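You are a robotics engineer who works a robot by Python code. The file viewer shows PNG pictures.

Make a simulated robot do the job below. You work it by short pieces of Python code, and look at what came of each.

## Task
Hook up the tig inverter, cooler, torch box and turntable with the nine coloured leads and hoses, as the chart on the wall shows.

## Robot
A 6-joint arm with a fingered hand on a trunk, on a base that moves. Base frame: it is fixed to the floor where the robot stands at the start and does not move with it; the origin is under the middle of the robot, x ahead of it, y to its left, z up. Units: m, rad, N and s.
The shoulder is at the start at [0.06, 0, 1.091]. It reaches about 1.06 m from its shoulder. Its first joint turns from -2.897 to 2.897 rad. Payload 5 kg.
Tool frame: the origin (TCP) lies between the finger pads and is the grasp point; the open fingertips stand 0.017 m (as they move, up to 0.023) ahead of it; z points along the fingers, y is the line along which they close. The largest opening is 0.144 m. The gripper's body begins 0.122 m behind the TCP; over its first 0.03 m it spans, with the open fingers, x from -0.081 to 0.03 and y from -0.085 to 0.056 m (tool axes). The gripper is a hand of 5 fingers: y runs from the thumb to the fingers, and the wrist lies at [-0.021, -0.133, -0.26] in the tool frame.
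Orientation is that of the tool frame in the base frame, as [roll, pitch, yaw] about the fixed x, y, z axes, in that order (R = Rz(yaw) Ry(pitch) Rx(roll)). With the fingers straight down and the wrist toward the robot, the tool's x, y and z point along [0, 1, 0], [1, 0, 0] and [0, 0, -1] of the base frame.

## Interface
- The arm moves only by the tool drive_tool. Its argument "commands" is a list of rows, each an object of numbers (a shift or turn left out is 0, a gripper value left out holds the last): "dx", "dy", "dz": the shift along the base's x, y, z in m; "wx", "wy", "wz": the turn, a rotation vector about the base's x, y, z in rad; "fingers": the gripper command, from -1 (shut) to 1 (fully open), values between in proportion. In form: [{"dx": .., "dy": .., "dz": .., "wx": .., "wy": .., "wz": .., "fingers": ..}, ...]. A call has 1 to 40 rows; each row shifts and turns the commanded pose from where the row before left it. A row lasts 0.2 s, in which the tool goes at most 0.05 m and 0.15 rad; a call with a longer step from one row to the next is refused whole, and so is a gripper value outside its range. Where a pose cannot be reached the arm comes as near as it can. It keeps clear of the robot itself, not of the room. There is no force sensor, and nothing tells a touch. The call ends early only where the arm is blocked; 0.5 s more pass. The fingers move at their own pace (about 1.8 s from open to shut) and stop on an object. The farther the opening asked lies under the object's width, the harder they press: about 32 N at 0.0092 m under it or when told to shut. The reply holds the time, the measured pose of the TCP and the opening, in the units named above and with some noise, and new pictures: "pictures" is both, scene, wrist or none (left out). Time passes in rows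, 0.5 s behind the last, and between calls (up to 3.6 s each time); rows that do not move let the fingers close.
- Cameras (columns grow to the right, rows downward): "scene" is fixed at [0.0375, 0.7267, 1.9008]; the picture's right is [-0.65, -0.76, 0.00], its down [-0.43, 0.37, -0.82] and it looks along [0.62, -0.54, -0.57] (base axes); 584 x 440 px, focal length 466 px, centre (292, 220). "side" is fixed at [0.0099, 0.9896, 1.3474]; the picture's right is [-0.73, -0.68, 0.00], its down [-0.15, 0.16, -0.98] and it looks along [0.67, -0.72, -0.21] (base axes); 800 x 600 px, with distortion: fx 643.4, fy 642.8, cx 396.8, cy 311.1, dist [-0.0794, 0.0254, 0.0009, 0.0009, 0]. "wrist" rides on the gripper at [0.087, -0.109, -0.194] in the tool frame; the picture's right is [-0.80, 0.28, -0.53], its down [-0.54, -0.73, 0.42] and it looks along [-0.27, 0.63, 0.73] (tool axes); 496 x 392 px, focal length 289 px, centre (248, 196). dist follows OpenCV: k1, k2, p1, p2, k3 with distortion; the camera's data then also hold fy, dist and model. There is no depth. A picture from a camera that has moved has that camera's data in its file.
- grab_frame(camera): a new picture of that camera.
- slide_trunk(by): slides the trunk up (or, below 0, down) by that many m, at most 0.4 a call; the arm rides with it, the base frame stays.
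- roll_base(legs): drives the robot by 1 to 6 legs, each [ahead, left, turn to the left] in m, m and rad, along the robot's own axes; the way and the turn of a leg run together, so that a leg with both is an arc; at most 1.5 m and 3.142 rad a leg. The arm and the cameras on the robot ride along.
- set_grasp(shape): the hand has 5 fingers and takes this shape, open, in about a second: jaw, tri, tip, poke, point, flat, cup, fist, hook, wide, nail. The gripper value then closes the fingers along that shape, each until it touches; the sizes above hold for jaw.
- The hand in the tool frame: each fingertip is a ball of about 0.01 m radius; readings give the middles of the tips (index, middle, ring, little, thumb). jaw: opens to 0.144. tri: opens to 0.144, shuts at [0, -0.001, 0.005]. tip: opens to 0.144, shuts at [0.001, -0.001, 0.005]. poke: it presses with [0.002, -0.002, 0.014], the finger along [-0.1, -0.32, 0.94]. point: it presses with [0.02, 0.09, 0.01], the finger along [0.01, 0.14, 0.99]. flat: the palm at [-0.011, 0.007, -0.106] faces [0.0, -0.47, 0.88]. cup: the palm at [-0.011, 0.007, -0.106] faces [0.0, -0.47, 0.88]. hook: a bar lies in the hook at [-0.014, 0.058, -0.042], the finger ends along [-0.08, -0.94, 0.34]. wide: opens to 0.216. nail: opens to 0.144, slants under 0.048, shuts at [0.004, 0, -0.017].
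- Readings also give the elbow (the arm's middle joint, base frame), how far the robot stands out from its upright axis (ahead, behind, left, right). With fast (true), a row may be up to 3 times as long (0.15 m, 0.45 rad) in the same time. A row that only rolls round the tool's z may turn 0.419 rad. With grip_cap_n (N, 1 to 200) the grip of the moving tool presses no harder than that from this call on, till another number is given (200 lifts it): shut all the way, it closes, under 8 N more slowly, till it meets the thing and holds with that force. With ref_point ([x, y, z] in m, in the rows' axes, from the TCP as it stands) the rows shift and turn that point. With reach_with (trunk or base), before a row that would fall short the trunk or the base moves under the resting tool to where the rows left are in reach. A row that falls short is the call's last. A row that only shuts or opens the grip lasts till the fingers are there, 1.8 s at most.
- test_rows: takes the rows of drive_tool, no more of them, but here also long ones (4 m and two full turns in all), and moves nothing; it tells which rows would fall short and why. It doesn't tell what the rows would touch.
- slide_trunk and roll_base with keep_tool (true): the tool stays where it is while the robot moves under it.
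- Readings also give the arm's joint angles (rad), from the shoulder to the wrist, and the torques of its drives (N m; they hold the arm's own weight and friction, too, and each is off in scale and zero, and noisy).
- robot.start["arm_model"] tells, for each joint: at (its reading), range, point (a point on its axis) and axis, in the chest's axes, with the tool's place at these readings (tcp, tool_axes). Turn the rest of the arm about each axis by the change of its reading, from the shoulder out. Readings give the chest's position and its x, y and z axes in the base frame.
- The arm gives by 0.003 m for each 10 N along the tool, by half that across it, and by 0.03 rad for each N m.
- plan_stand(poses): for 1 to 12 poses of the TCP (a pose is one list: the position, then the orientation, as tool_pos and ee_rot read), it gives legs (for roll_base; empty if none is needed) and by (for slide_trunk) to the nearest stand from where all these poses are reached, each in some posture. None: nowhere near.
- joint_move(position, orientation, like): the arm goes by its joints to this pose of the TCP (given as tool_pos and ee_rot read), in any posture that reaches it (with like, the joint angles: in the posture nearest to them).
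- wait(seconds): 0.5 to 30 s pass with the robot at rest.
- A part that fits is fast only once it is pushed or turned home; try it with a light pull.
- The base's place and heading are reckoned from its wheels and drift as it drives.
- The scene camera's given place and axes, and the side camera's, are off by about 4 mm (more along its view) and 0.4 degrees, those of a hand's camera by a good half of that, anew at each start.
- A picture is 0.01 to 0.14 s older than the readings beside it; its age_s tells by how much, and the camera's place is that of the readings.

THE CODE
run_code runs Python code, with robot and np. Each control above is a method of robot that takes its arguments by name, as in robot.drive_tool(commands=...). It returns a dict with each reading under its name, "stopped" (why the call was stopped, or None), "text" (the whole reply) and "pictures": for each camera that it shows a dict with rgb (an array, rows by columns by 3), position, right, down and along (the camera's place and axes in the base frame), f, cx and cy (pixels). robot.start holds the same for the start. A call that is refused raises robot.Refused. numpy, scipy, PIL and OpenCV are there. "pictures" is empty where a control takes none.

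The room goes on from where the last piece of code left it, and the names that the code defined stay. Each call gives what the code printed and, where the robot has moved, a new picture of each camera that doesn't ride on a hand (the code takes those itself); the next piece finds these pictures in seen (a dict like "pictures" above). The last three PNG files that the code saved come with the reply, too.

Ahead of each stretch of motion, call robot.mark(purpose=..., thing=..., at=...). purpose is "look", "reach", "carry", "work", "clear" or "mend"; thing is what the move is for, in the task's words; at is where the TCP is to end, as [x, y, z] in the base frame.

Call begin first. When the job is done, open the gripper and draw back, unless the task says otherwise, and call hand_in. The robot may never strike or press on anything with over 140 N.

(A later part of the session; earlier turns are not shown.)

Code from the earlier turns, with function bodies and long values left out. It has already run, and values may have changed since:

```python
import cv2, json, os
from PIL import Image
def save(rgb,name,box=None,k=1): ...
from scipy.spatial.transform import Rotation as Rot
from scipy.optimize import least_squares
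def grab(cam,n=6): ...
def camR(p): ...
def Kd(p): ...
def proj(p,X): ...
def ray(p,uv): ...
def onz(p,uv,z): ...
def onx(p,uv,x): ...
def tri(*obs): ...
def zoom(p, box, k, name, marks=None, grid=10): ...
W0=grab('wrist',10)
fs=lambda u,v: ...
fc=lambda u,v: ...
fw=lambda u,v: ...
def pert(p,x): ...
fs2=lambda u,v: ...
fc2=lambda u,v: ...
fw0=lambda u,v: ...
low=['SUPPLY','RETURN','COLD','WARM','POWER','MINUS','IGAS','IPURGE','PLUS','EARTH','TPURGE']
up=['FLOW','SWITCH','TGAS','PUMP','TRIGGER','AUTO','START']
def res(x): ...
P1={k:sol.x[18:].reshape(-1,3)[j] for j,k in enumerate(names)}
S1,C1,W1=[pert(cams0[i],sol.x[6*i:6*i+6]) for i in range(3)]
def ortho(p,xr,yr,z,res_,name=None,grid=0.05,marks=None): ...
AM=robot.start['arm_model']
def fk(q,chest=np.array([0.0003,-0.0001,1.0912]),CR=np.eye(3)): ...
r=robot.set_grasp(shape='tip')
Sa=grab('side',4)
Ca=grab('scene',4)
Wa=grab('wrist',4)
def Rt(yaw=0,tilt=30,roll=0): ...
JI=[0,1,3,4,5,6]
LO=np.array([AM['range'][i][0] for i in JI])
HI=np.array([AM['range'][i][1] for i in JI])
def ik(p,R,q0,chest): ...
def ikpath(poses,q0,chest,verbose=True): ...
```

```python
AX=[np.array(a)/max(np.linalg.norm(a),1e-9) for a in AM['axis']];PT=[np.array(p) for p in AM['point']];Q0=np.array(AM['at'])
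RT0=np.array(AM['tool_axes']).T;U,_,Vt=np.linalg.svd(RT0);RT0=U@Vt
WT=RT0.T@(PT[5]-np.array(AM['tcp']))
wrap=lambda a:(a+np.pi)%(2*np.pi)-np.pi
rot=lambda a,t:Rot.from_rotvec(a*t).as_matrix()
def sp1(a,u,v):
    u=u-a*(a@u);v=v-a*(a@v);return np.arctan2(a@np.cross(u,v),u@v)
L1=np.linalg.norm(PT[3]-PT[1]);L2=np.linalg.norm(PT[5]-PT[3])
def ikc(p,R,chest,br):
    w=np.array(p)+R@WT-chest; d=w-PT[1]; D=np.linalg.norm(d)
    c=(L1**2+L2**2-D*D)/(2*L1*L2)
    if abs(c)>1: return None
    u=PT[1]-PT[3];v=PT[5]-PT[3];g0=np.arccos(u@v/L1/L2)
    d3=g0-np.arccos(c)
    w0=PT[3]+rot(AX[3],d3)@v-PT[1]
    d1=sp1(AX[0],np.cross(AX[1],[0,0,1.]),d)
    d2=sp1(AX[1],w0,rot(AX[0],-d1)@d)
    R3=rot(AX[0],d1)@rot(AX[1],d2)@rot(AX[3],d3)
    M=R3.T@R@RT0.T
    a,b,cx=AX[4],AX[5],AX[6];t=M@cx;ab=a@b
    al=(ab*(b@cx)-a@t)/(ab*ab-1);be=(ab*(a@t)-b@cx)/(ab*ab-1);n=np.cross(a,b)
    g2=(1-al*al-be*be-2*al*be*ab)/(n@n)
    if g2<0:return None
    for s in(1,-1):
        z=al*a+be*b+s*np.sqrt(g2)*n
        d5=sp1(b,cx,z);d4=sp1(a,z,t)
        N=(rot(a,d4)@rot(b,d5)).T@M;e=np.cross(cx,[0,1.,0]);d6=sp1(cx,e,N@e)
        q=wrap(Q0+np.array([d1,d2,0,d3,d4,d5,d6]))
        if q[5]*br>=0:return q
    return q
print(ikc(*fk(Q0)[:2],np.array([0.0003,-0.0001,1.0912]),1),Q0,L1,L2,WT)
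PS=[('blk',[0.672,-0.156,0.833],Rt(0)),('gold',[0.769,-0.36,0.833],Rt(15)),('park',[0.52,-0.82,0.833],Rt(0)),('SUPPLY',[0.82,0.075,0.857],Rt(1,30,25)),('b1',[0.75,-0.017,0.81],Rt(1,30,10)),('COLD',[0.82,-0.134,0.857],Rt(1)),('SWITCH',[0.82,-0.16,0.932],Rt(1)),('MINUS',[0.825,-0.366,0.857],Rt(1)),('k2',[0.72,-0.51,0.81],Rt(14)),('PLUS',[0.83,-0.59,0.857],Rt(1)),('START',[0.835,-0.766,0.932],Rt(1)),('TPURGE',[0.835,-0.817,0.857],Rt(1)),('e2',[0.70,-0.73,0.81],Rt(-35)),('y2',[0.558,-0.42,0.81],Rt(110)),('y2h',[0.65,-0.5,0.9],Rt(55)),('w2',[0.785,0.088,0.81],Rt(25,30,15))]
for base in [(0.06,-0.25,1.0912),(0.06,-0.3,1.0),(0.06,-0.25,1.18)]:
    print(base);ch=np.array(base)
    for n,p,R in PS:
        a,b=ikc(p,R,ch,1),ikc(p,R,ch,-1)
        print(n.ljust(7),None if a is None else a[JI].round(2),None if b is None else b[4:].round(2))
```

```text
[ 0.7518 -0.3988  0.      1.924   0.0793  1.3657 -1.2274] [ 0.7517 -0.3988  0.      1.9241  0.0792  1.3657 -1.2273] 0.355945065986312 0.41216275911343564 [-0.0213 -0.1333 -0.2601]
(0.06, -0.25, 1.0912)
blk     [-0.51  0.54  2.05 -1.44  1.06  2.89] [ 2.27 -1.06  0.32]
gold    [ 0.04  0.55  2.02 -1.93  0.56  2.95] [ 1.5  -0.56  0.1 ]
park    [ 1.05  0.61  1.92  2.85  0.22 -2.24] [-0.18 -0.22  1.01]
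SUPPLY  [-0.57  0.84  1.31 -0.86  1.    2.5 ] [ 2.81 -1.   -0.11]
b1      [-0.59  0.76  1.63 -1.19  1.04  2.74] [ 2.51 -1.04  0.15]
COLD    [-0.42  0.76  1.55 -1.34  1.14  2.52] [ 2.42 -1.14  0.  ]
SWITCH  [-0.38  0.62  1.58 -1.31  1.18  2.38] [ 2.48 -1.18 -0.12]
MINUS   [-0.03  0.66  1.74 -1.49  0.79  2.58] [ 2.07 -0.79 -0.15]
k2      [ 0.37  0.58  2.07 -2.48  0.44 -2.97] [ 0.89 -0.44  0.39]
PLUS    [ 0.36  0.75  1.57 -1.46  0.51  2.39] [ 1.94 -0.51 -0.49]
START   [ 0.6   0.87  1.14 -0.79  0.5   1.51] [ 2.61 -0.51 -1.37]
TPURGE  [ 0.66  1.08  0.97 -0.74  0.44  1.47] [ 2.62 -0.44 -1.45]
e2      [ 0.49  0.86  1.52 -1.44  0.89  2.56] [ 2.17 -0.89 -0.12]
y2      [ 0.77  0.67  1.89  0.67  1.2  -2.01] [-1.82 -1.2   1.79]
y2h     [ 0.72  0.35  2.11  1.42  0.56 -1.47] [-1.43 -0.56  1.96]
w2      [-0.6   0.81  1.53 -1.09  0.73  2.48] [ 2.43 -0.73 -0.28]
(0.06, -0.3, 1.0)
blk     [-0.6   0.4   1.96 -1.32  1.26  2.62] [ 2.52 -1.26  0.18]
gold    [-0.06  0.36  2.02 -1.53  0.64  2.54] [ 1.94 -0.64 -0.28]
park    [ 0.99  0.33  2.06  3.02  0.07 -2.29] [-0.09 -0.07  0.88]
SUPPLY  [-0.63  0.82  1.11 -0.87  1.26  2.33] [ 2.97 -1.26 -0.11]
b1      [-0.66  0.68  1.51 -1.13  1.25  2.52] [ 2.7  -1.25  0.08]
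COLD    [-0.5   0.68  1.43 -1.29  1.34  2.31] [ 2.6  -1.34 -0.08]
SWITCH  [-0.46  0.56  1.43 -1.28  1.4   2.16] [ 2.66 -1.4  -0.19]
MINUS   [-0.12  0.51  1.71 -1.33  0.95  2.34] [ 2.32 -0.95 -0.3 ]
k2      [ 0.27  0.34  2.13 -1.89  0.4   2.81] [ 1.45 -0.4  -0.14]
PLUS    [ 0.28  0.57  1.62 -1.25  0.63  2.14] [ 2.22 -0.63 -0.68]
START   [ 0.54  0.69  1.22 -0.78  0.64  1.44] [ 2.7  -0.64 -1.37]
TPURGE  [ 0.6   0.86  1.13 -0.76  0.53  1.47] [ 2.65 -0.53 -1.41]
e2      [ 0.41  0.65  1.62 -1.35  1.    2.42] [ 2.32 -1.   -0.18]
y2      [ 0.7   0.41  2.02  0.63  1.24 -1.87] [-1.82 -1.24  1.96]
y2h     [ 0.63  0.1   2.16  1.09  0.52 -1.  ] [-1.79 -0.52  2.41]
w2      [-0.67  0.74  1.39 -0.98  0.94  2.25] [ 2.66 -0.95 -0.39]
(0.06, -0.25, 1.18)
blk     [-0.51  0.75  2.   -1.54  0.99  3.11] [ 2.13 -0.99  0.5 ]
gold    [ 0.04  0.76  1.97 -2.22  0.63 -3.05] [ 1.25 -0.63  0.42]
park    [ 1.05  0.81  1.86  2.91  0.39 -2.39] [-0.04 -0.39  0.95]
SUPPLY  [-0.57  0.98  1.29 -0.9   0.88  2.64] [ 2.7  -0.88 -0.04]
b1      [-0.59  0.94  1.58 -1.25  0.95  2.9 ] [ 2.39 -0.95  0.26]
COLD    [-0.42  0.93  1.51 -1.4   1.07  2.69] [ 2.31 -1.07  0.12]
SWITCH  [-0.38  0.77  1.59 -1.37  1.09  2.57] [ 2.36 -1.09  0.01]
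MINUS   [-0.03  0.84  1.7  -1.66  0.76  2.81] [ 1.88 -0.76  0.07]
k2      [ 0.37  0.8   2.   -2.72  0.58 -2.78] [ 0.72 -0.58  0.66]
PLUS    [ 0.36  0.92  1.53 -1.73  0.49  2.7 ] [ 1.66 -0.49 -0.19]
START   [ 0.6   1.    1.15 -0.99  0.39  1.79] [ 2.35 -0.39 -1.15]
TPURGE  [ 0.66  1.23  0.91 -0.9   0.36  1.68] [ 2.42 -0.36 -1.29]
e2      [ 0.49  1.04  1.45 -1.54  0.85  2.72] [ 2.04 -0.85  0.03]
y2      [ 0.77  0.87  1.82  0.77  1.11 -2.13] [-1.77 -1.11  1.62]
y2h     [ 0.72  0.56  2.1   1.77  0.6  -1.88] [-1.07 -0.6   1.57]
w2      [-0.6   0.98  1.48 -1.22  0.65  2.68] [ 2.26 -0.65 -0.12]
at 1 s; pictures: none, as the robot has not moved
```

```python
def ony(p,uv,y):
    o,v=ray(p,uv); return o+v*(y-o[1])/v[1]
def RM(r): return Rot.from_euler('xyz',r['ee_rot']).as_matrix()
Rn=RM(r);pn=np.array(r['tool_pos'])
for n,uv,tx in [('iMCP',(295,625),.012),('iPIP',(240,805),.007),('iDIP',(213,898),.004),('itip',(203,950),.001),('tCMC',(540,560),.01),('tMCP',(590,755),.005),('tIP',(620,895),0.002),('ttip',(645,978),0),('mPIP',(290,830),-.013),('mDIP',(395,840),-.013),('mtip',(445,785),-.013),('ltip',(500,755),-.045),('flange',(680,410),-.021)]:
    X=ony(S1,(590+uv[0]/5,50+uv[1]/5),pn[1]+tx);print(n,(Rn.T@(X-pn)).round(3))
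ZB=0.797
def hand_spheres(gap=0.03):
    h=gap/2+0.01;S=[]
    def cap(a,b,ra,rb,n=4):
        for s in np.linspace(0,1,n):S.append(list(np.array(a)*(1-s)+np.array(b)*s)+[ra*(1-s)+rb*s])
    cap((0.001,h,0.005),(0.005,0.038+0.35*h,-0.038),0.010,0.012);cap((0.005,0.038+0.35*h,-0.038),(0.012,0.043,-0.088),0.012,0.013)
    cap((0,-h,0.004),(0.004,-0.025-0.45*h,-0.058),0.010,0.015,5);cap((0.004,-0.025-0.45*h,-0.058),(0.01,-0.035,-0.115),0.018,0.022)
    for x,dz in[(-0.013,0),(-0.037,-0.006),(-0.058,-0.014)]:
        cap((x,0.043,-0.088+dz*.5),(x,0.045,-0.04+dz),0.011,0.011,3);cap((x,0.045,-0.04+dz),(x,0.012,-0.04+dz),0.011,0.011,3);cap((x,0.012,-0.04+dz),(x,-0.008,-0.062+dz),0.011,0.011,2)
    for x in(0.008,-0.022,-0.055): cap((x,0.035,-0.097),(-0.021+(x+0.021)*0.5,-0.065,-0.17),0.02,0.028,6)
    cap((-0.021,-0.078,-0.187),(-0.021,-0.133,-0.26),0.038,0.055,4)
    cap((0.087,-0.109,-0.194),(0.095,-0.128,-0.216),0.024,0.024,2);cap((0.087,-0.115,-0.2),(0.02,-0.085,-0.19),0.012,0.012,3)
    return np.array(S)
BOX={'cooler':([0.845,-0.072,0.79],[1.05,0.122,1.067]),'tbox':([0.849,-0.295,0.79],[1.05,-0.098,1.007]),'torch':([0.895,-0.275,1.0],[0.935,-0.10,1.095]),
 'inv':([0.852,-0.63,0.79],[1.05,-0.32,1.067]),'handle':([0.94,-0.55,1.06],[0.97,-0.40,1.11]),'turn':([0.859,-0.87,0.79],[1.05,-0.66,1.0]),
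 'bench':([0.44,-0.9,0.74],[1.06,1.3,ZB]),'wall':([1.04,-1.2,0],[1.2,1.5,2.5]),'block':([0.52,0.17,0.79],[0.765,0.217,0.85]),
 'rod1':([0.705,0.186,0.8],[0.719,0.2,1.093]),'rod2':([0.635,0.186,0.8],[0.649,0.2,1.023]),'rod3':([0.563,0.186,0.8],[0.577,0.2,1.06]),
 'post1':([0.793,0.26,0.8],[0.827,0.294,0.971]),'post2':([0.781,0.743,0.8],[0.815,0.777,0.971]),'sample':([0.98,0.30,1.09],[1.05,0.76,1.46]),'jig':([0.76,0.255,0.79],[0.85,0.79,0.825]),
 'rodsL':([0.55,0.82,0.79],[0.72,0.86,1.10])}
def clear(p,R,gap=0.03,q=None,chest=None,skip=()):
    S=hand_spheres(gap);C=S[:,:3]@R.T+p;rad=S[:,3]
    if q is not None:
        pts=fk(q,chest)[2];F=np.array([pts[4]*(1-s)+pts[5]*s for s in np.linspace(0,1,6)]);C=np.r_[C,F];rad=np.r_[rad,np.full(6,0.055)]
    best=(9,None,None)
    for k,(a,b) in BOX.items():
        if k in skip:continue
        d=np.linalg.norm(np.maximum(0,np.maximum(np.array(a)-C,C-np.array(b))),axis=1)-rad;i=d.argmin()
        if d[i]<best[0]:best=(round(float(d[i]),4),k,int(i))
    return best
ST={'p':pn.copy(),'R':Rt(90,0),'f':1.0,'r':r}
g2f=lambda g:float(np.clip(g/0.072-1,-1,1))
def plan(wps,v=0.04,vend=0.008,vstart=0.012,acc=0.012,blend=0.04,w=0.13):
    # wps: list of (p,R or None,gap or None[,vmax]) ; gives the list of poses, one per row
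    P=[ST['p']];Rs=[ST['R']];F=[ST['f']];V=[]
    for x in wps:
        P.append(np.array(x[0],float));Rs.append(Rs[-1] if len(x)<2 or x[1] is None else x[1]);F.append(F[-1] if len(x)<3 or x[2] is None else g2f(x[2]));V.append(x[3] if len(x)>3 else v)
    n=len(P)-1;rv=[Rot.from_matrix(Rs[i+1]@Rs[i].T).as_rotvec() for i in range(n)]
    L=np.array([max(np.linalg.norm(P[i+1]-P[i]),np.linalg.norm(rv[i])*v/w,1e-6) for i in range(n)]);cs=np.r_[0,np.cumsum(L)]
    def lin(s):
        i=min(n-1,max(0,np.searchsorted(cs,s,side='right')-1));t=np.clip((s-cs[i])/L[i],0,1)
        return P[i]+(P[i+1]-P[i])*t,Rot.from_rotvec(rv[i]*t).as_matrix()@Rs[i],F[i]+(F[i+1]-F[i])*t,i
    def at(s):
        p,R,f,i=lin(s)
        for j in range(1,n):
            b=min(blend,L[j-1]/2,L[j]/2)
            if abs(s-cs[j])<b:
                t=(s-cs[j]+b)/(2*b);p=(1-t)**2*lin(cs[j]-b)[0]+2*t*(1-t)*P[j]+t*t*lin(cs[j]+b)[0]
        return p,R,f
    ss=np.linspace(0,cs[-1],600);vv=np.array([V[lin(s)[3]] for s in ss]);ds=ss[1]
    vv[0]=min(vv[0],vstart);vv[-1]=min(vv[-1],vend)
    for i in range(1,600):vv[i]=min(vv[i],np.sqrt(vv[i-1]**2+2*acc*ds))
    for i in range(598,-1,-1):vv[i]=min(vv[i],np.sqrt(vv[i+1]**2+2*acc*ds))
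    T=np.r_[0,np.cumsum(ds/((vv[1:]+vv[:-1])/2))];N=max(1,int(np.ceil(T[-1]-1e-6)))
    return [at(s) for s in np.interp(np.linspace(0,T[-1],N+1)[1:],T,ss)]
def torows(poses):
    rows=[];p,R=ST['p'],ST['R']
    for a,B,f in poses:
        d=a-p;w=Rot.from_matrix(B@R.T).as_rotvec();rows.append(dict(dx=float(d[0]),dy=float(d[1]),dz=float(d[2]),wx=float(w[0]),wy=float(w[1]),wz=float(w[2]),fingers=float(f)));p,R=a,B
    return rows
OFF=np.zeros(3)   # reported frame minus room frame
def check(poses,skip=(),br=-1,show=True):
    ch=np.array(ST['r']['chest position']);qs=[];best=(9,)
    for i,(p,R,f) in enumerate(poses):
        q=ikc(p,R,ch,br)
        if q is None: print('no IK at row',i,p);continue
        qs.append(q);c=clear(p-OFF,R,min((f+1)*0.072,0.144) if f>-0.99 else 0.02,q,ch-OFF,skip)
        if c[0]<best[0]:best=c+(i,)
    qs=np.array(qs)
    if show:print('rows',len(poses),'clear',best,'J4 %.2f..%.2f J5 %.2f..%.2f J6 %.2f..%.2f elbow>=%.2f'%(qs[:,4].min(),qs[:,4].max(),qs[:,5].min(),qs[:,5].max(),qs[:,6].min(),qs[:,6].max(),qs[:,3].min()),'maxstep %.2f'%(np.abs(np.diff(qs,axis=0)).max() if len(qs)>1 else 0))
    return best,qs
def rep(r):
    ST['r']=r;e=np.array(r['tool_pos'])-ST['p'];er=Rot.from_matrix(RM(r)@ST['R'].T).as_rotvec()
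    print('t',r['time'],'pos',r['tool_pos'],'err mm',(e*1000).round(1),'rot err',er.round(3),'gap',r['finger_gap'],'stopped',r['stopped'])
def run(poses,**kw):
    for i in range(0,len(poses),40):
        ch=poses[i:i+40];r=robot.drive_tool(commands=torows(ch),**kw)
        ST['p'],ST['R'],ST['f']=ch[-1][0].copy(),ch[-1][1].copy(),ch[-1][2];rep(r)
        if r['stopped']: print(r['text']);ST['p']=np.array(r['tool_pos']);ST['R']=RM(r);break
    return r
ch=np.array([0.06,-0.22,1.1512])
pT=np.array([0.61,-0.156,0.98]);RT=Rt(3)
qT=ikc(pT,RT,ch,-1);print(qT)
for s in np.linspace(0,1,11):
    q=Q0*(1-s)+qT*s;p,R,_=fk(q,ch);print(p.round(3),clear(p,R,0.14,q,ch))
print(onz(W1,(172,10),1.08),onz(C1,(269,238),1.08),onz(C1,(363,181),1.066),onz(C1,(391,166),1.066))
```

```text
iMCP [ 0.012  0.052 -0.116]
iPIP [ 0.007  0.07  -0.05 ]
iDIP [ 0.004  0.079 -0.015]
itip [0.001 0.083 0.005]
tCMC [ 0.01  -0.032 -0.139]
tMCP [ 0.005 -0.053 -0.073]
tIP [ 0.002 -0.066 -0.026]
ttip [-0.    -0.077  0.002]
mPIP [-0.013  0.058 -0.04 ]
mDIP [-0.013  0.019 -0.039]
mtip [-0.013  0.002 -0.06 ]
ltip [-0.045 -0.006 -0.07 ]
flange [-0.021 -0.065 -0.191]
[-0.515   0.1758  0.      2.2994  2.3278 -1.088   0.1859]
[ 0.477 -0.408  1.29 ] (0.3568, 'inv', 0)
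[ 0.558 -0.371  1.282] (0.2984, 'inv', 0)
[ 0.628 -0.327  1.277] (0.2588, 'inv', 0)
[ 0.684 -0.284  1.269] (0.2282, 'torch', 0)
[ 0.727 -0.245  1.253] (0.1928, 'torch', 0)
[ 0.754 -0.213  1.226] (0.1536, 'torch', 0)
[ 0.764 -0.187  1.185] (0.1107, 'torch', 0)
[ 0.755 -0.169  1.133] (0.0889, 'torch', 0)
[ 0.725 -0.156  1.077] (0.0982, 'tbox', 0)
[ 0.676 -0.152  1.023] (0.1428, 'tbox', 0)
[ 0.61  -0.156  0.98 ] (0.1692, 'bench', 0)
[0.8983 0.0665 1.08  ] [0.9024 0.0672 1.08  ] [ 0.9616 -0.4052  1.066 ] [ 0.9683 -0.5681  1.066 ]
at 1 s; pictures: none, as the robot has not moved
```

```python
def hand_spheres(gap=0.03):
    h=gap/2+0.01;S=[]
    def cap(a,b,ra,rb,n=4):
        for s in np.linspace(0,1,n):S.append(list(np.array(a)*(1-s)+np.array(b)*s)+[ra*(1-s)+rb*s])
    ip=(0.005,0.035+0.42*h,-0.045);tm=(0.004,-0.022-0.4*h,-0.07)
    cap((0.001,h,0.005),ip,0.010,0.012);cap(ip,(0.012,0.05,-0.11),0.012,0.013)
    cap((0,-h,0.004),tm,0.010,0.015,5);cap(tm,(0.01,-0.032,-0.13),0.019,0.022)
    for x,dz in[(-0.013,0),(-0.037,-0.004),(-0.058,-0.012)]:
        cap((x,0.048,-0.108+dz*.5),(x,0.053,-0.043+dz),0.011,0.011,3);cap((x,0.053,-0.043+dz),(x,0.016,-0.041+dz),0.011,0.011,3);cap((x,0.016,-0.041+dz),(x,-0.008,-0.062+dz),0.011,0.011,2)
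    for x in(0.012,-0.022,-0.06): cap((x,0.04,-0.115),(-0.021+(x+0.021)*0.5,-0.06,-0.175),0.02,0.028,6)
    cap((-0.021,-0.075,-0.187),(-0.021,-0.133,-0.26),0.04,0.058,4)
    cap((0.087,-0.109,-0.194),(0.095,-0.128,-0.216),0.022,0.022,2);cap((0.087,-0.115,-0.2),(0.02,-0.085,-0.19),0.012,0.012,3)
    return np.array(S)
BOX['handle']=([0.945,-0.58,1.06],[0.98,-0.39,1.11])
LOG=[]
def wshot(tag,n=6):
    ps=[robot.grab_frame(camera='wrist')['pictures']['wrist'] for i in range(n)]
    p=dict(ps[-1]);a=np.mean([np.asarray(q['rgb']).astype(np.float32) for q in ps],0);p['f32']=a;p['rgb']=np.clip(a+.5,0,255).astype(np.uint8)
    for k in('position','right','down','along'):p[k]=np.mean([q[k] for q in ps],0)
    p['spread']=np.std([q['position'] for q in ps],0);p['tag']=tag;p['r']={k:v for k,v in ST['r'].items() if k not in('pictures',)};p['cmd']=(ST['p'].copy(),ST['R'].copy());LOG.append(p);return p
robot.mark(purpose='reach',thing='black finial standing in the green hose',at=[0.672,-0.156,0.833])
r=robot.roll_base(legs=[[0.06,-0.22,0]]);print(r['text'])
r=robot.slide_trunk(by=0.06);print(r['text']);ST['r']=r;ST['p']=np.array(r['tool_pos']);ST['R']=RM(r)
Wb=wshot('afterbase')
r=robot.joint_move(position=list(pT),orientation=list(Rot.from_matrix(RT).as_euler('xyz')),like=list(qT));print(r['text'])
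ST['p']=pT.copy();ST['R']=RT.copy();rep(r)
Wc=wshot('hoverblk');print(Wc['spread'],Wc['position'])
zoom(Wb,(0,0,496,392),2.5,'a.png',grid=20,marks=proj(Wb,[P1[k] for k in low+up]))
zoom(Wc,(0,0,496,392),2.5,'b.png',grid=20,marks=proj(Wc,[P1[k] for k in low+up]))
```

```text
time: 2.9
tool_pos: [0.481, -0.4012, 1.2295]
ee_rot: [-3.141, -0.002, 1.579]
finger_gap: 0.1401
shape: tip
fingertips: [[0.0011, 0.0765, 0.0061], [-0.0134, -0.0054, -0.0655], [-0.035, -0.0105, -0.0782], [-0.0515, -0.0116, -0.0882], [0.0001, -0.0824, 0.003]]
joint angles: [0.752, -0.398, 0.0, 1.923, 0.079, 1.367, -1.227]
joint torques: [-0.05, -10.72, 0.12, -16.67, 1.75, -0.61, 0.0]
elbow: [0.0467, -0.1449, 1.431]
trunk travel left (down, up): [-0.5, 0.09]
robot x, y, heading: [0.0631, -0.2153, 0.004]
stands out: [0.507, 0.319, 0.319, 0.319]
chest position: [0.0612, -0.215, 1.0907]
chest axes: [[1.0, 0.0057, -0.0001], [-0.0057, 1.0, 0.0], [0.0001, 0.0, 1.0]]
time: 4.2
tool_pos: [0.4791, -0.4017, 1.2884]
ee_rot: [-3.141, -0.002, 1.579]
finger_gap: 0.1401
shape: tip
fingertips: [[0.0011, 0.0765, 0.0061], [-0.0126, -0.005, -0.0666], [-0.035, -0.0105, -0.0782], [-0.0515, -0.0116, -0.0882], [0.0001, -0.0824, 0.003]]
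joint angles: [0.75, -0.4, 0.0, 1.923, 0.079, 1.365, -1.225]
joint torques: [0.2, -11.04, 0.06, -16.94, 1.65, -0.5, 0.02]
elbow: [0.0463, -0.1468, 1.4883]
trunk travel left (down, up): [-0.56, 0.03]
robot x, y, heading: [0.0631, -0.2154, 0.004]
stands out: [0.507, 0.319, 0.319, 0.319]
chest position: [0.0603, -0.2158, 1.1514]
chest axes: [[1.0, 0.0057, -0.0001], [-0.0057, 1.0, -0.0001], [0.0001, 0.0001, 1.0]]
time: 9.7
tool_pos: [0.6097, -0.1552, 0.9793]
ee_rot: [3.141, -0.521, 0.056]
finger_gap: 0.1401
shape: tip
fingertips: [[0.0011, 0.0765, 0.0061], [-0.0126, -0.005, -0.0666], [-0.035, -0.0105, -0.0782], [-0.0515, -0.0116, -0.0882], [0.0001, -0.0824, 0.003]]
joint angles: [-0.497, 0.162, 0.0, 2.313, 2.32, -1.079, 0.175]
joint torques: [0.32, -19.75, 0.15, -10.94, -1.93, -1.91, -0.09]
elbow: [0.2028, -0.1716, 1.4925]
trunk travel left (down, up): [-0.56, 0.03]
robot x, y, heading: [0.0631, -0.2154, 0.004]
stands out: [0.57, 0.319, 0.319, 0.319]
chest position: [0.0621, -0.2153, 1.1493]
chest axes: [[1.0, 0.0057, -0.0006], [-0.0057, 1.0, -0.0007], [0.0006, 0.0008, 1.0]]
t 9.7 pos [0.6097, -0.1552, 0.9793] err mm [-0.3  0.8 -0.7] rot err [-0.001  0.003  0.003] gap 0.1401 stopped None
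[0. 0. 0.] [ 0.5824 -0.0478  1.1915]
at 10 s; pictures: scene, side, a.png, b.png
```

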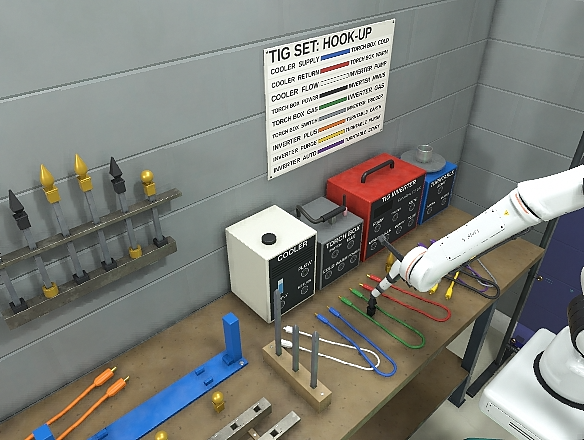

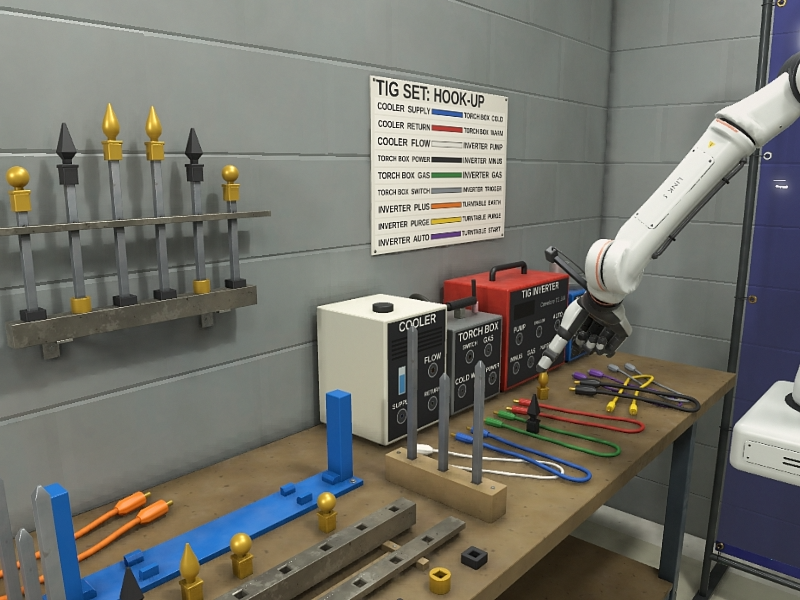

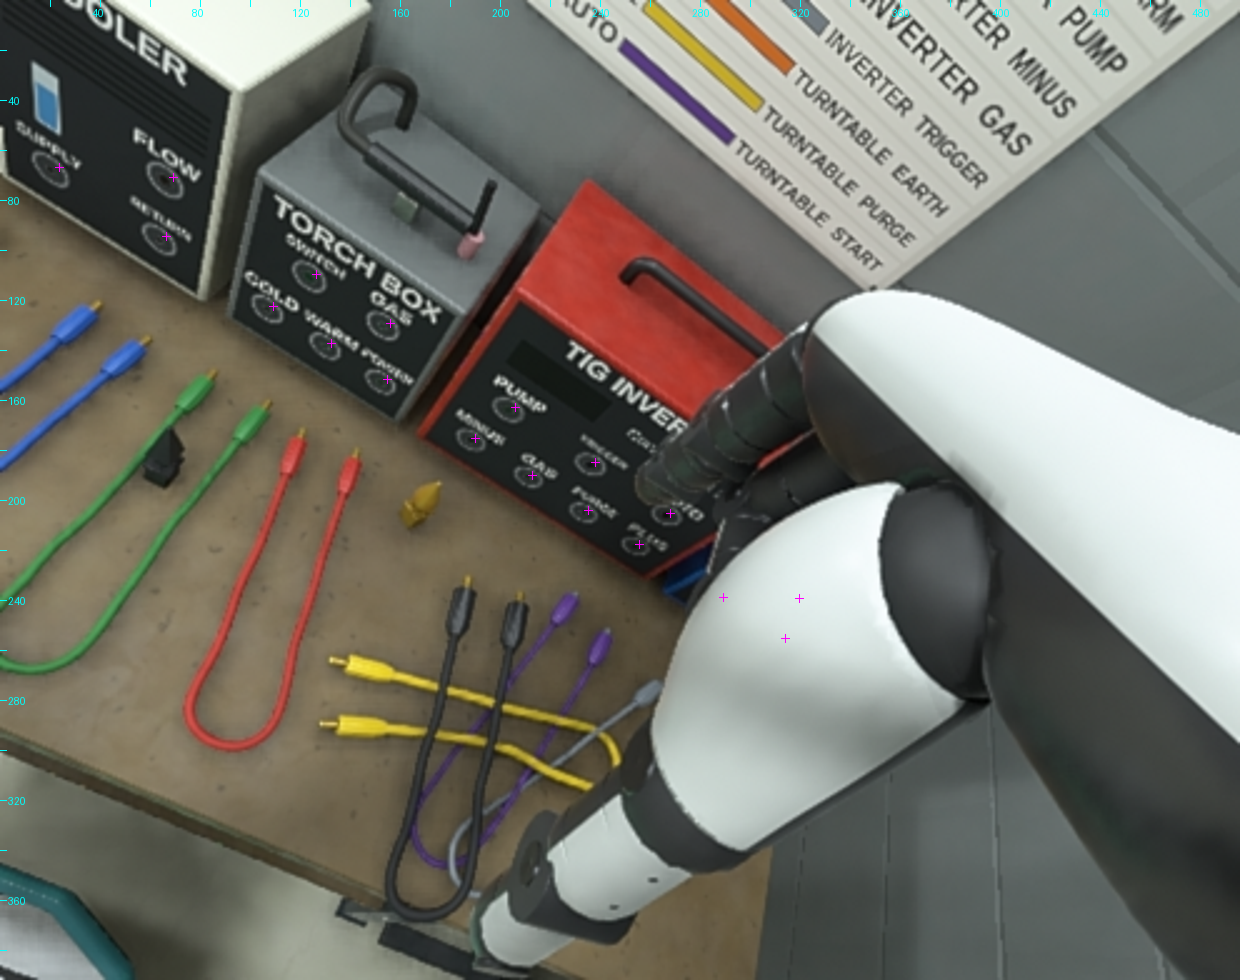

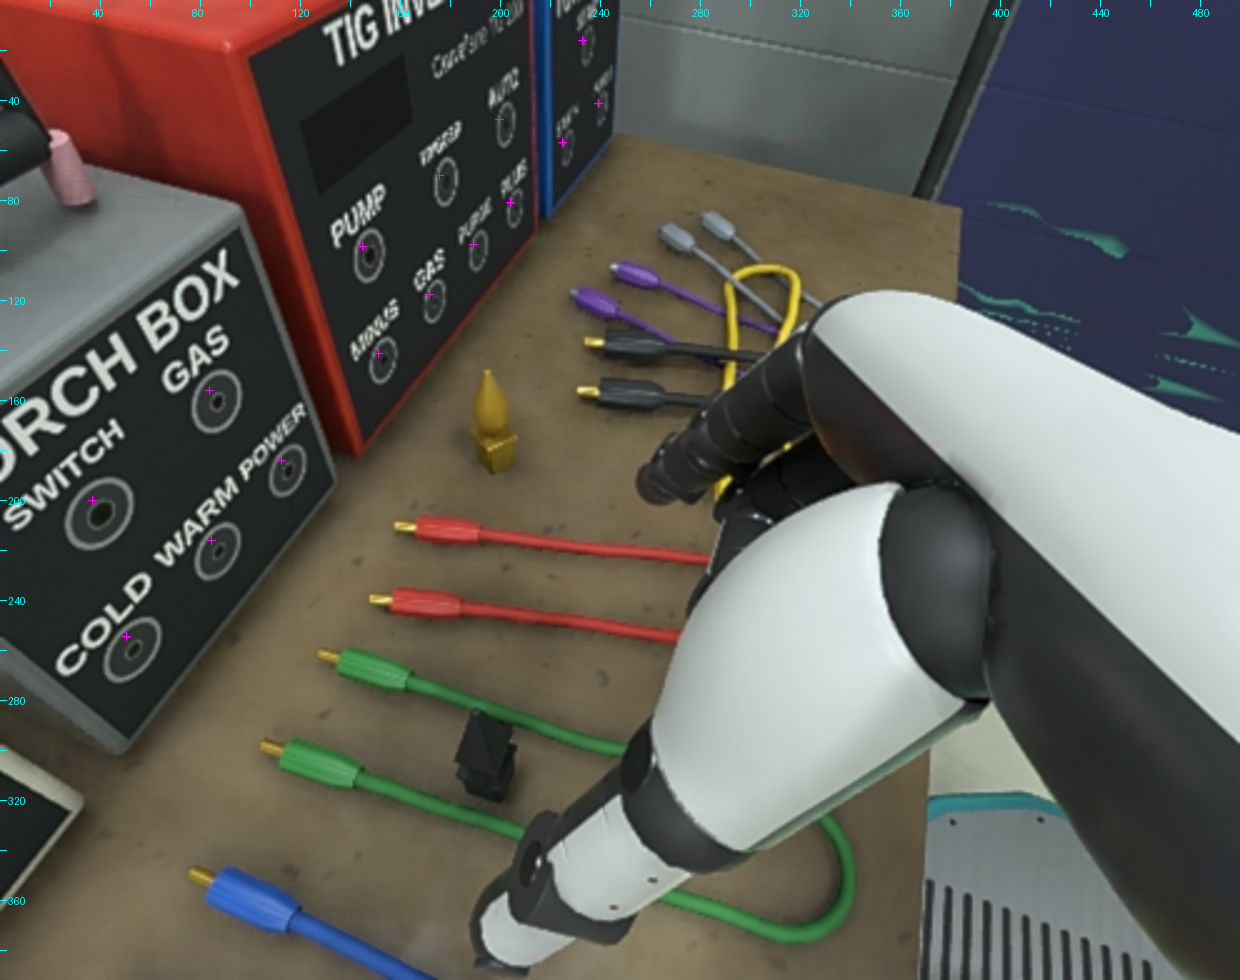

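```python
W0['r']=robot.start
for p in(W0,Wb,Wc):
    R=RM(p['r']);print((R.T@(p['position']-np.array(p['r']['tool_pos']))).round(4),Rot.from_matrix(camR(p)@R).as_rotvec().round(4))
from scipy.ndimage import map_coordinates
NP=np.array([np.cos(0.019),np.sin(0.019),0]);TP=np.array([-NP[1],NP[0],0]);UP=np.array([0,0,1.])
def fproj(p,X):
    Xc=(np.asarray(X).reshape(-1,3)-p['position'])@camR(p).T; K,d=Kd(p)
    a=Xc[:,0]/Xc[:,2];b=Xc[:,1]/Xc[:,2]
    if 'dist' in p:
        r2=a*a+b*b;g=1+d[0]*r2+d[1]*r2*r2;a,b=a*g+2*d[2]*a*b+d[3]*(r2+2*a*a),b*g+d[2]*(r2+2*b*b)+2*d[3]*a*b
    return np.stack([a*K[0,0]+K[0,2],b*K[1,1]+K[1,2]],1)
def samp(img,uv,order=1):
    return map_coordinates(img,[uv[:,1]-.5,uv[:,0]-.5],order=order,mode='nearest')
def patch(p,c,e1,e2,half,res_):
    g=np.arange(-half,half+1e-9,res_);B,A=np.meshgrid(g,g,indexing='ij')
    uv=fproj(p,c+A.reshape(-1,1)*e1+B.reshape(-1,1)*e2).reshape(len(g),len(g),2)-.5
    return cv2.remap(p['rgb'],uv[...,0].astype(np.float32),uv[...,1].astype(np.float32),cv2.INTER_CUBIC)
ims=[patch(Wc,P1[k]+[-0.003,0.004,-0.003],-TP,-UP,0.03,0.0002) for k in['COLD','WARM','POWER','SWITCH','TGAS','MINUS','PUMP','IGAS']]
Image.fromarray(np.vstack([np.hstack(ims[:4]),np.hstack(ims[4:])])).save('a.png')
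zoom(Wc,(0,130,210,380),6,'b.png')
```

```text
[ 0.0881 -0.1084 -0.1947] [ 0.6152 -0.801  -2.4827]
[ 0.0875 -0.1083 -0.1947] [ 0.615  -0.7993 -2.4821]
[ 0.0872 -0.1086 -0.1947] [ 0.6098 -0.7985 -2.4826]
at 10 s; pictures: a.png, b.png
```

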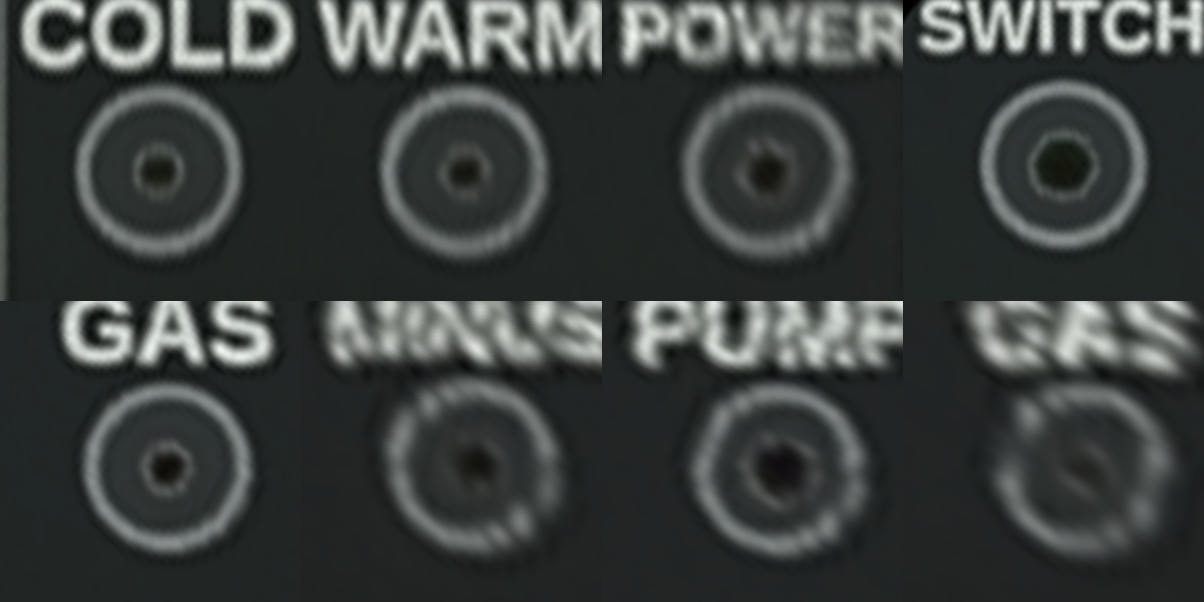

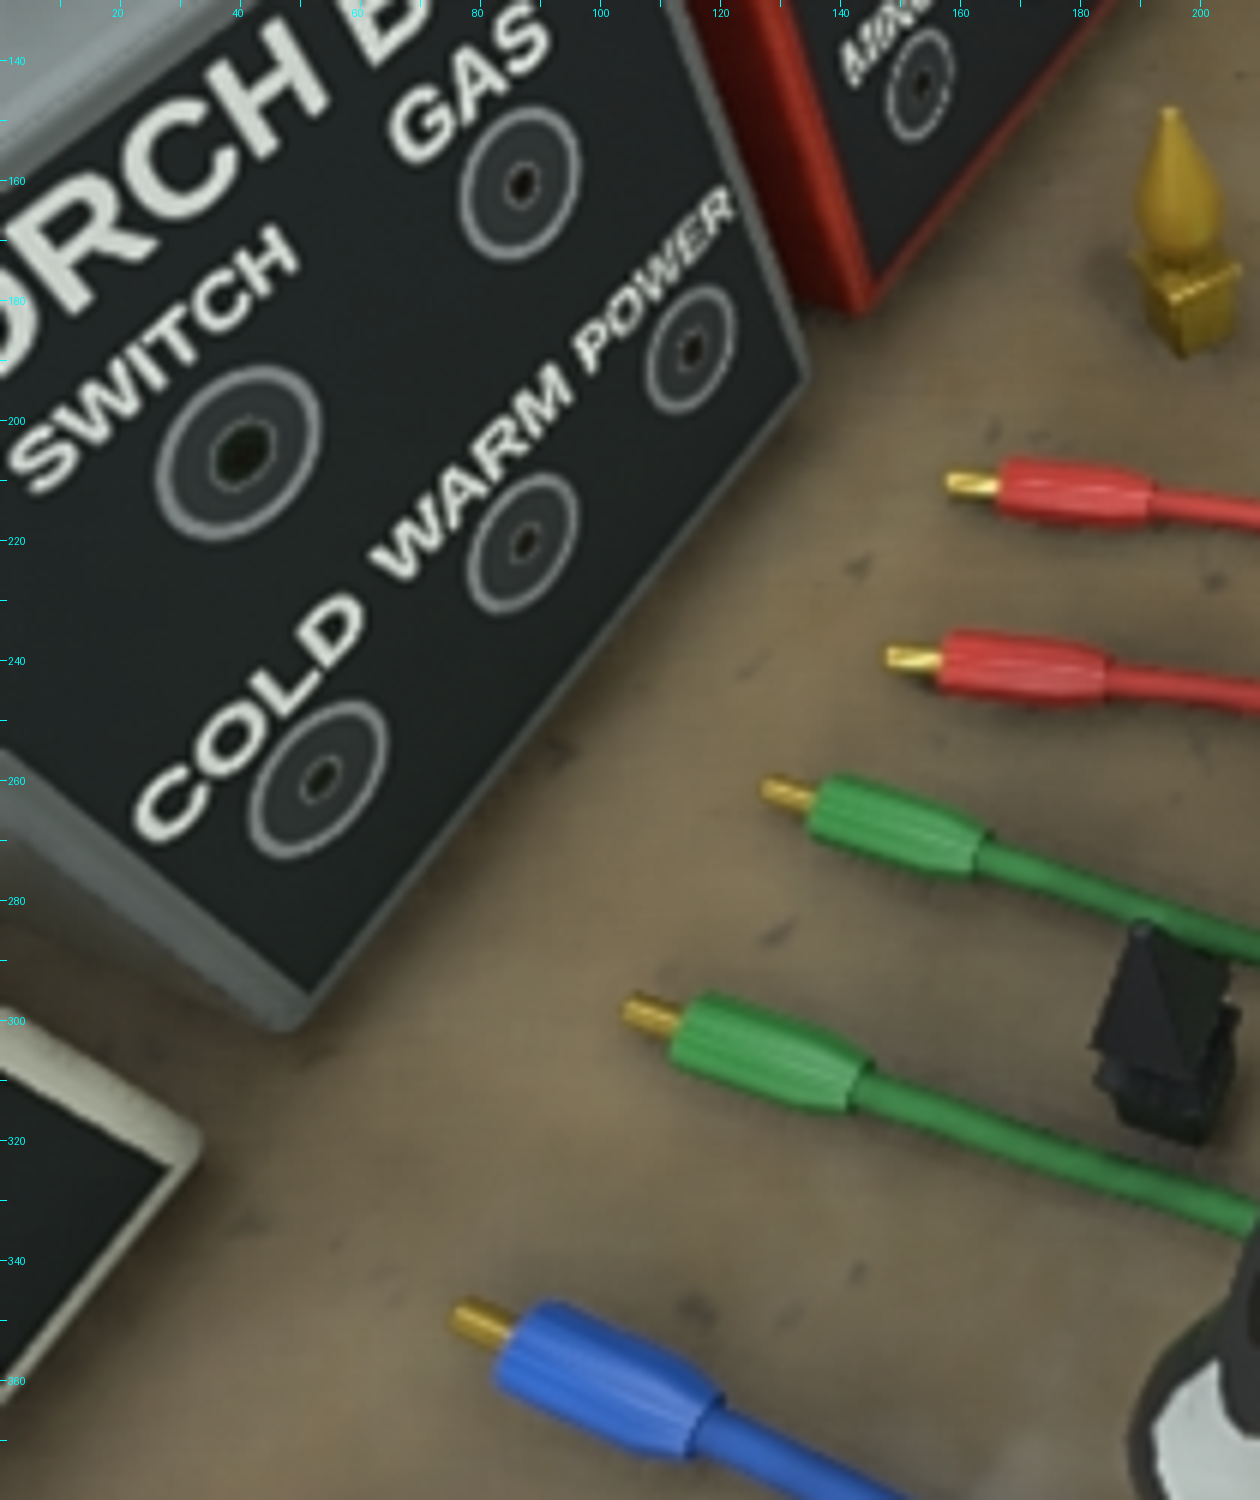

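```python
from scipy.ndimage import gaussian_filter, spline_filter
RR=0.0152
def gray(p):
    if 'g' not in p: p['g']=p['f32'].mean(2); p['gs']=spline_filter(p['g'],3)
    return p['g']
def samp3(p,uv):
    gray(p);return map_coordinates(p['gs'],[uv[:,1]-.5,uv[:,0]-.5],order=3,mode='nearest',prefilter=False)
def ringfit(p,X0,search=0.010):
    g=gray(p);H,Wd=g.shape;ang=np.linspace(0,2*np.pi,48,endpoint=False);D=np.cos(ang)[:,None]*TP+np.sin(ang)[:,None]*UP
    c=np.array(X0,float)
    uv=fproj(p,c)[0]
    if not(3<uv[0]<Wd-3 and 3<uv[1]<H-3) or (c-p['position'])@p['along']<0.05:return None
    if search>0:
        gg=np.arange(-search,search+1e-9,0.001);A,B=np.meshgrid(gg,gg);Cc=c+A.reshape(-1,1)*TP+B.reshape(-1,1)*UP
        f=lambda rr:samp(g,fproj(p,(Cc[:,None]+rr*D[None]).reshape(-1,3))).reshape(len(Cc),-1)
        sc=np.clip(f(RR)-np.maximum(f(RR-0.005),f(RR+0.0035)),-10,40).mean(1);c=Cc[sc.argmax()]
    rs=np.linspace(RR-0.0035,RR+0.0035,29);rad=RR
    for it in range(3):
        UV=fproj(p,(c+D[:,None]*rs[None,:,None]).reshape(-1,3));pr=samp3(p,UV).reshape(48,-1)
        ins=((UV[:,0]>1)&(UV[:,0]<Wd-1)&(UV[:,1]>1)&(UV[:,1]<H-1)).reshape(48,-1).all(1)
        j=pr.argmax(1);pk=pr.max(1);ok=(j>3)&(j<25)&(pk-np.maximum(pr[:,0],pr[:,-1])>8)&ins
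        if ok.sum()<14:return None
        lvl=np.maximum(pr[:,0],pr[:,-1]);lvl=lvl+0.4*(pk-lvl);wgt=np.clip(pr-lvl[:,None],0,None)+1e-9;rp=(wgt*rs).sum(1)/wgt.sum(1)
        M=np.stack([np.cos(ang),np.sin(ang),np.ones(48)],1)
        s=least_squares(lambda x:np.r_[(M@x-rp)[ok]/0.0002,(x[2]-RR)/0.0002],[0,0,RR],loss='soft_l1',x_scale=0.001)
        c=c+s.x[0]*TP+s.x[1]*UP;rad=s.x[2]
    return dict(uv=fproj(p,c)[0],X=c,rad=rad,n=int(ok.sum()),rms=float(np.sqrt(np.mean(((M@s.x-rp)[ok])**2))))
SOCK=low+up
for nm,p,off in[('S',S1,0),('C',C1,0),('W0',W1,0),('Wb',Wb,np.array([0,0.006,0])),('Wc',Wc,np.array([0,0.006,-0.006]))]:
    o={}
    for k in SOCK:
        f=ringfit(p,P1[k]+off,0.004 if nm in('S','C','W0') else 0.01)
        if f:o[k]=f;print(nm,k,f['uv'].round(2),((f['X']-P1[k])*1000).round(1),'r %.1f n %d rms %.2f'%(f['rad']*1e3,f['n'],f['rms']*1e3))
    p['rings']=o
```

```text
S SUPPLY [401.94 416.18] [ 0.  -0.6  0.1] r 14.6 n 43 rms 0.40
S RETURN [432.6  403.27] [ 0.  -1.2 -0. ] r 14.6 n 48 rms 0.22
S COLD [462.09 390.92] [ 0.  -0.4 -0.1] r 14.6 n 46 rms 0.45
S POWER [492.57 378.1 ] [ 0.  -0.5 -0.4] r 14.5 n 44 rms 0.32
S MINUS [516.27 367.95] [ 0.  -0.4  0.6] r 14.4 n 45 rms 0.52
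S IGAS [530.82 361.76] [ 0.  -0.6  0.3] r 14.6 n 37 rms 0.30
S IPURGE [544.81 355.87] [ 0.  -0.9  0.1] r 14.3 n 35 rms 0.26
S PLUS [557.71 350.47] [ 0.  -0.4 -0.1] r 14.2 n 27 rms 0.23
S EARTH [578.05 341.62] [ 0.  -1.7 -0.2] r 14.7 n 36 rms 0.48
S FLOW [432.98 370.04] [ 0.  -1.  -0.2] r 14.7 n 48 rms 0.32
S SWITCH [469.85 356.65] [ 0.  -0.5  0. ] r 14.5 n 48 rms 0.28
S TGAS [488.22 350.  ] [ 0.  -0.6 -0.1] r 14.5 n 48 rms 0.32
S PUMP [519.28 338.91] [ 0.  -0.6 -0.7] r 14.5 n 34 rms 0.25
S TRIGGER [539.15 331.66] [ 0.  -0.5 -0. ] r 14.2 n 40 rms 0.31
S AUTO [557.29 325.1 ] [ 0.  -1.  -0.3] r 14.1 n 33 rms 0.55
S START [587.21 314.16] [ 0.  -1.6 -0.7] r 13.9 n 17 rms 0.37
C SUPPLY [281.05 305.11] [ 0.  -0.9 -0.2] r 14.3 n 23 rms 0.54
C RETURN [304.65 289.95] [ 0.  -1.   0.1] r 14.4 n 40 rms 0.66
C COLD [328.47 274.88] [ 0.  -1.4 -0.1] r 14.3 n 35 rms 0.62
C WARM [341.2  266.85] [ 0.  -1.2 -0.7] r 14.1 n 40 rms 0.69
C POWER [353.45 258.92] [ 0.  -0.3 -0.1] r 14.5 n 33 rms 0.84
C MINUS [373.79 246.13] [ 0.  -1.   0.6] r 14.4 n 35 rms 0.79
C IGAS [386.54 237.95] [ 0.  -1.   0.3] r 14.5 n 28 rms 0.69
C IPURGE [399.04 230.04] [ 0.  -1.4 -0.2] r 14.8 n 29 rms 0.72
C PLUS [410.75 222.76] [ 0. -1. -1.] r 14.0 n 25 rms 0.84
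C EARTH [429.72 210.56] [ 0.  -2.4 -1.8] r 14.0 n 28 rms 0.64
C TPURGE [443.9  201.52] [ 0.  -0.7 -1. ] r 14.3 n 26 rms 0.90
C FLOW [305.02 272.45] [ 0.  -1.2 -1.2] r 14.6 n 45 rms 0.72
C SWITCH [335.23 254.02] [ 0.  -1.4 -1.1] r 14.1 n 37 rms 0.77
C TGAS [350.65 244.59] [ 0.  -1.3 -1.3] r 14.6 n 38 rms 0.78
C PUMP [377.71 228.16] [ 0.  -2.  -1.7] r 14.4 n 36 rms 0.91
C TRIGGER [395.38 217.18] [ 0.  -1.4  0.6] r 14.3 n 28 rms 0.84
C AUTO [412.03 207.19] [ 0.  -2.4 -0.2] r 14.8 n 33 rms 0.83
C START [440.31 190.15] [ 0.1 -2.8 -2.4] r 14.8 n 29 rms 0.54
W0 SUPPLY [127.66  96.88] [ 0.  -0.3 -0.4] r 14.7 n 48 rms 0.34
W0 RETURN [164.08 121.62] [ 0.  -0.6 -0.7] r 14.7 n 48 rms 0.29
W0 COLD [200.52 146.37] [ 0.  -0.8 -0.5] r 14.5 n 47 rms 0.36
W0 WARM [220.13 159.71] [ 0.  -0.8 -0.8] r 14.6 n 48 rms 0.42
W0 POWER [238.84 172.55] [ 0.  -0.3 -1.2] r 14.8 n 48 rms 0.36
W0 IGAS [289.29 206.8 ] [ 0.  -1.7 -0.5] r 14.7 n 23 rms 0.33
W0 FLOW [174.46 101.96] [ 0.  -0.7 -1. ] r 14.7 n 48 rms 0.24
W0 SWITCH [222.42 135.91] [ 0.  -0.6 -0.9] r 14.7 n 48 rms 0.32
W0 TGAS [246.97 153.29] [ 0.  -0.7 -1.1] r 14.7 n 48 rms 0.31
Wb SUPPLY [20.26 67.86] [ -0.    8.  -10.2] r 14.9 n 48 rms 0.31
Wb RETURN [63.74 95.86] [ -0.    6.5 -10.1] r 14.8 n 48 rms 0.30
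Wb COLD [106.88 123.66] [ 0.   5.3 -9.7] r 14.8 n 47 rms 0.45
Wb WARM [130.08 138.51] [ 0.   4.9 -9.4] r 14.9 n 48 rms 0.50
Wb POWER [152.2  152.85] [ 0.   4.8 -9.5] r 14.7 n 47 rms 0.49
Wb MINUS [188.36 176.1 ] [ 0.1  2.8 -7.6] r 14.5 n 44 rms 0.40
Wb IGAS [211.37 190.9 ] [ 0.1  1.8 -7.9] r 14.5 n 42 rms 0.36
Wb IPURGE [233.41 205.08] [ 0.1  1.7 -7.9] r 14.7 n 45 rms 0.40
Wb PLUS [254.18 218.51] [ 0.1  1.3 -7.8] r 14.6 n 37 rms 0.32
Wb FLOW [66.06 72.17] [-0.   6.6 -9.3] r 14.8 n 48 rms 0.21
Wb SWITCH [123.74 110.71] [ 0.   5.5 -8.8] r 14.9 n 48 rms 0.34
Wb TGAS [153.14 130.37] [ 0.   4.7 -9.1] r 14.8 n 48 rms 0.33
Wb PUMP [203.28 163.93] [ 0.   4.1 -9. ] r 14.7 n 48 rms 0.34
Wb TRIGGER [236.15 185.79] [ 0.1  2.  -7.1] r 14.7 n 47 rms 0.38
Wb AUTO [266.56 206.1 ] [ 0.1  0.7 -6.9] r 14.8 n 44 rms 0.38
Wc COLD [ 53.51 259.8 ] [  0.1   1.4 -10.9] r 15.3 n 48 rms 0.08
Wc WARM [ 87.48 220.54] [  0.1  -0.3 -11.1] r 15.2 n 48 rms 0.10
Wc POWER [115.36 188.32] [  0.1  -1.3 -11. ] r 15.2 n 48 rms 0.17
Wc MINUS [153.52 144.23] [ 0.2 -4.  -9.6] r 15.2 n 48 rms 0.41
Wc IGAS [173.99 120.63] [  0.2  -6.5 -10.3] r 15.1 n 46 rms 0.46
Wc SWITCH [ 40.42 205.48] [ 0.1  0.7 -8.8] r 15.3 n 48 rms 0.07
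Wc TGAS [ 87.05 160.68] [ 0.1 -1.6 -9.2] r 15.3 n 48 rms 0.08
Wc PUMP [147.87 102.4 ] [ 0.2 -5.2 -9.6] r 15.2 n 48 rms 0.28
Wc TRIGGER [178.53  72.89] [ 0.3 -7.9 -8.5] r 15.2 n 48 rms 0.22
at 10 s; pictures: none, as the robot has not moved
```

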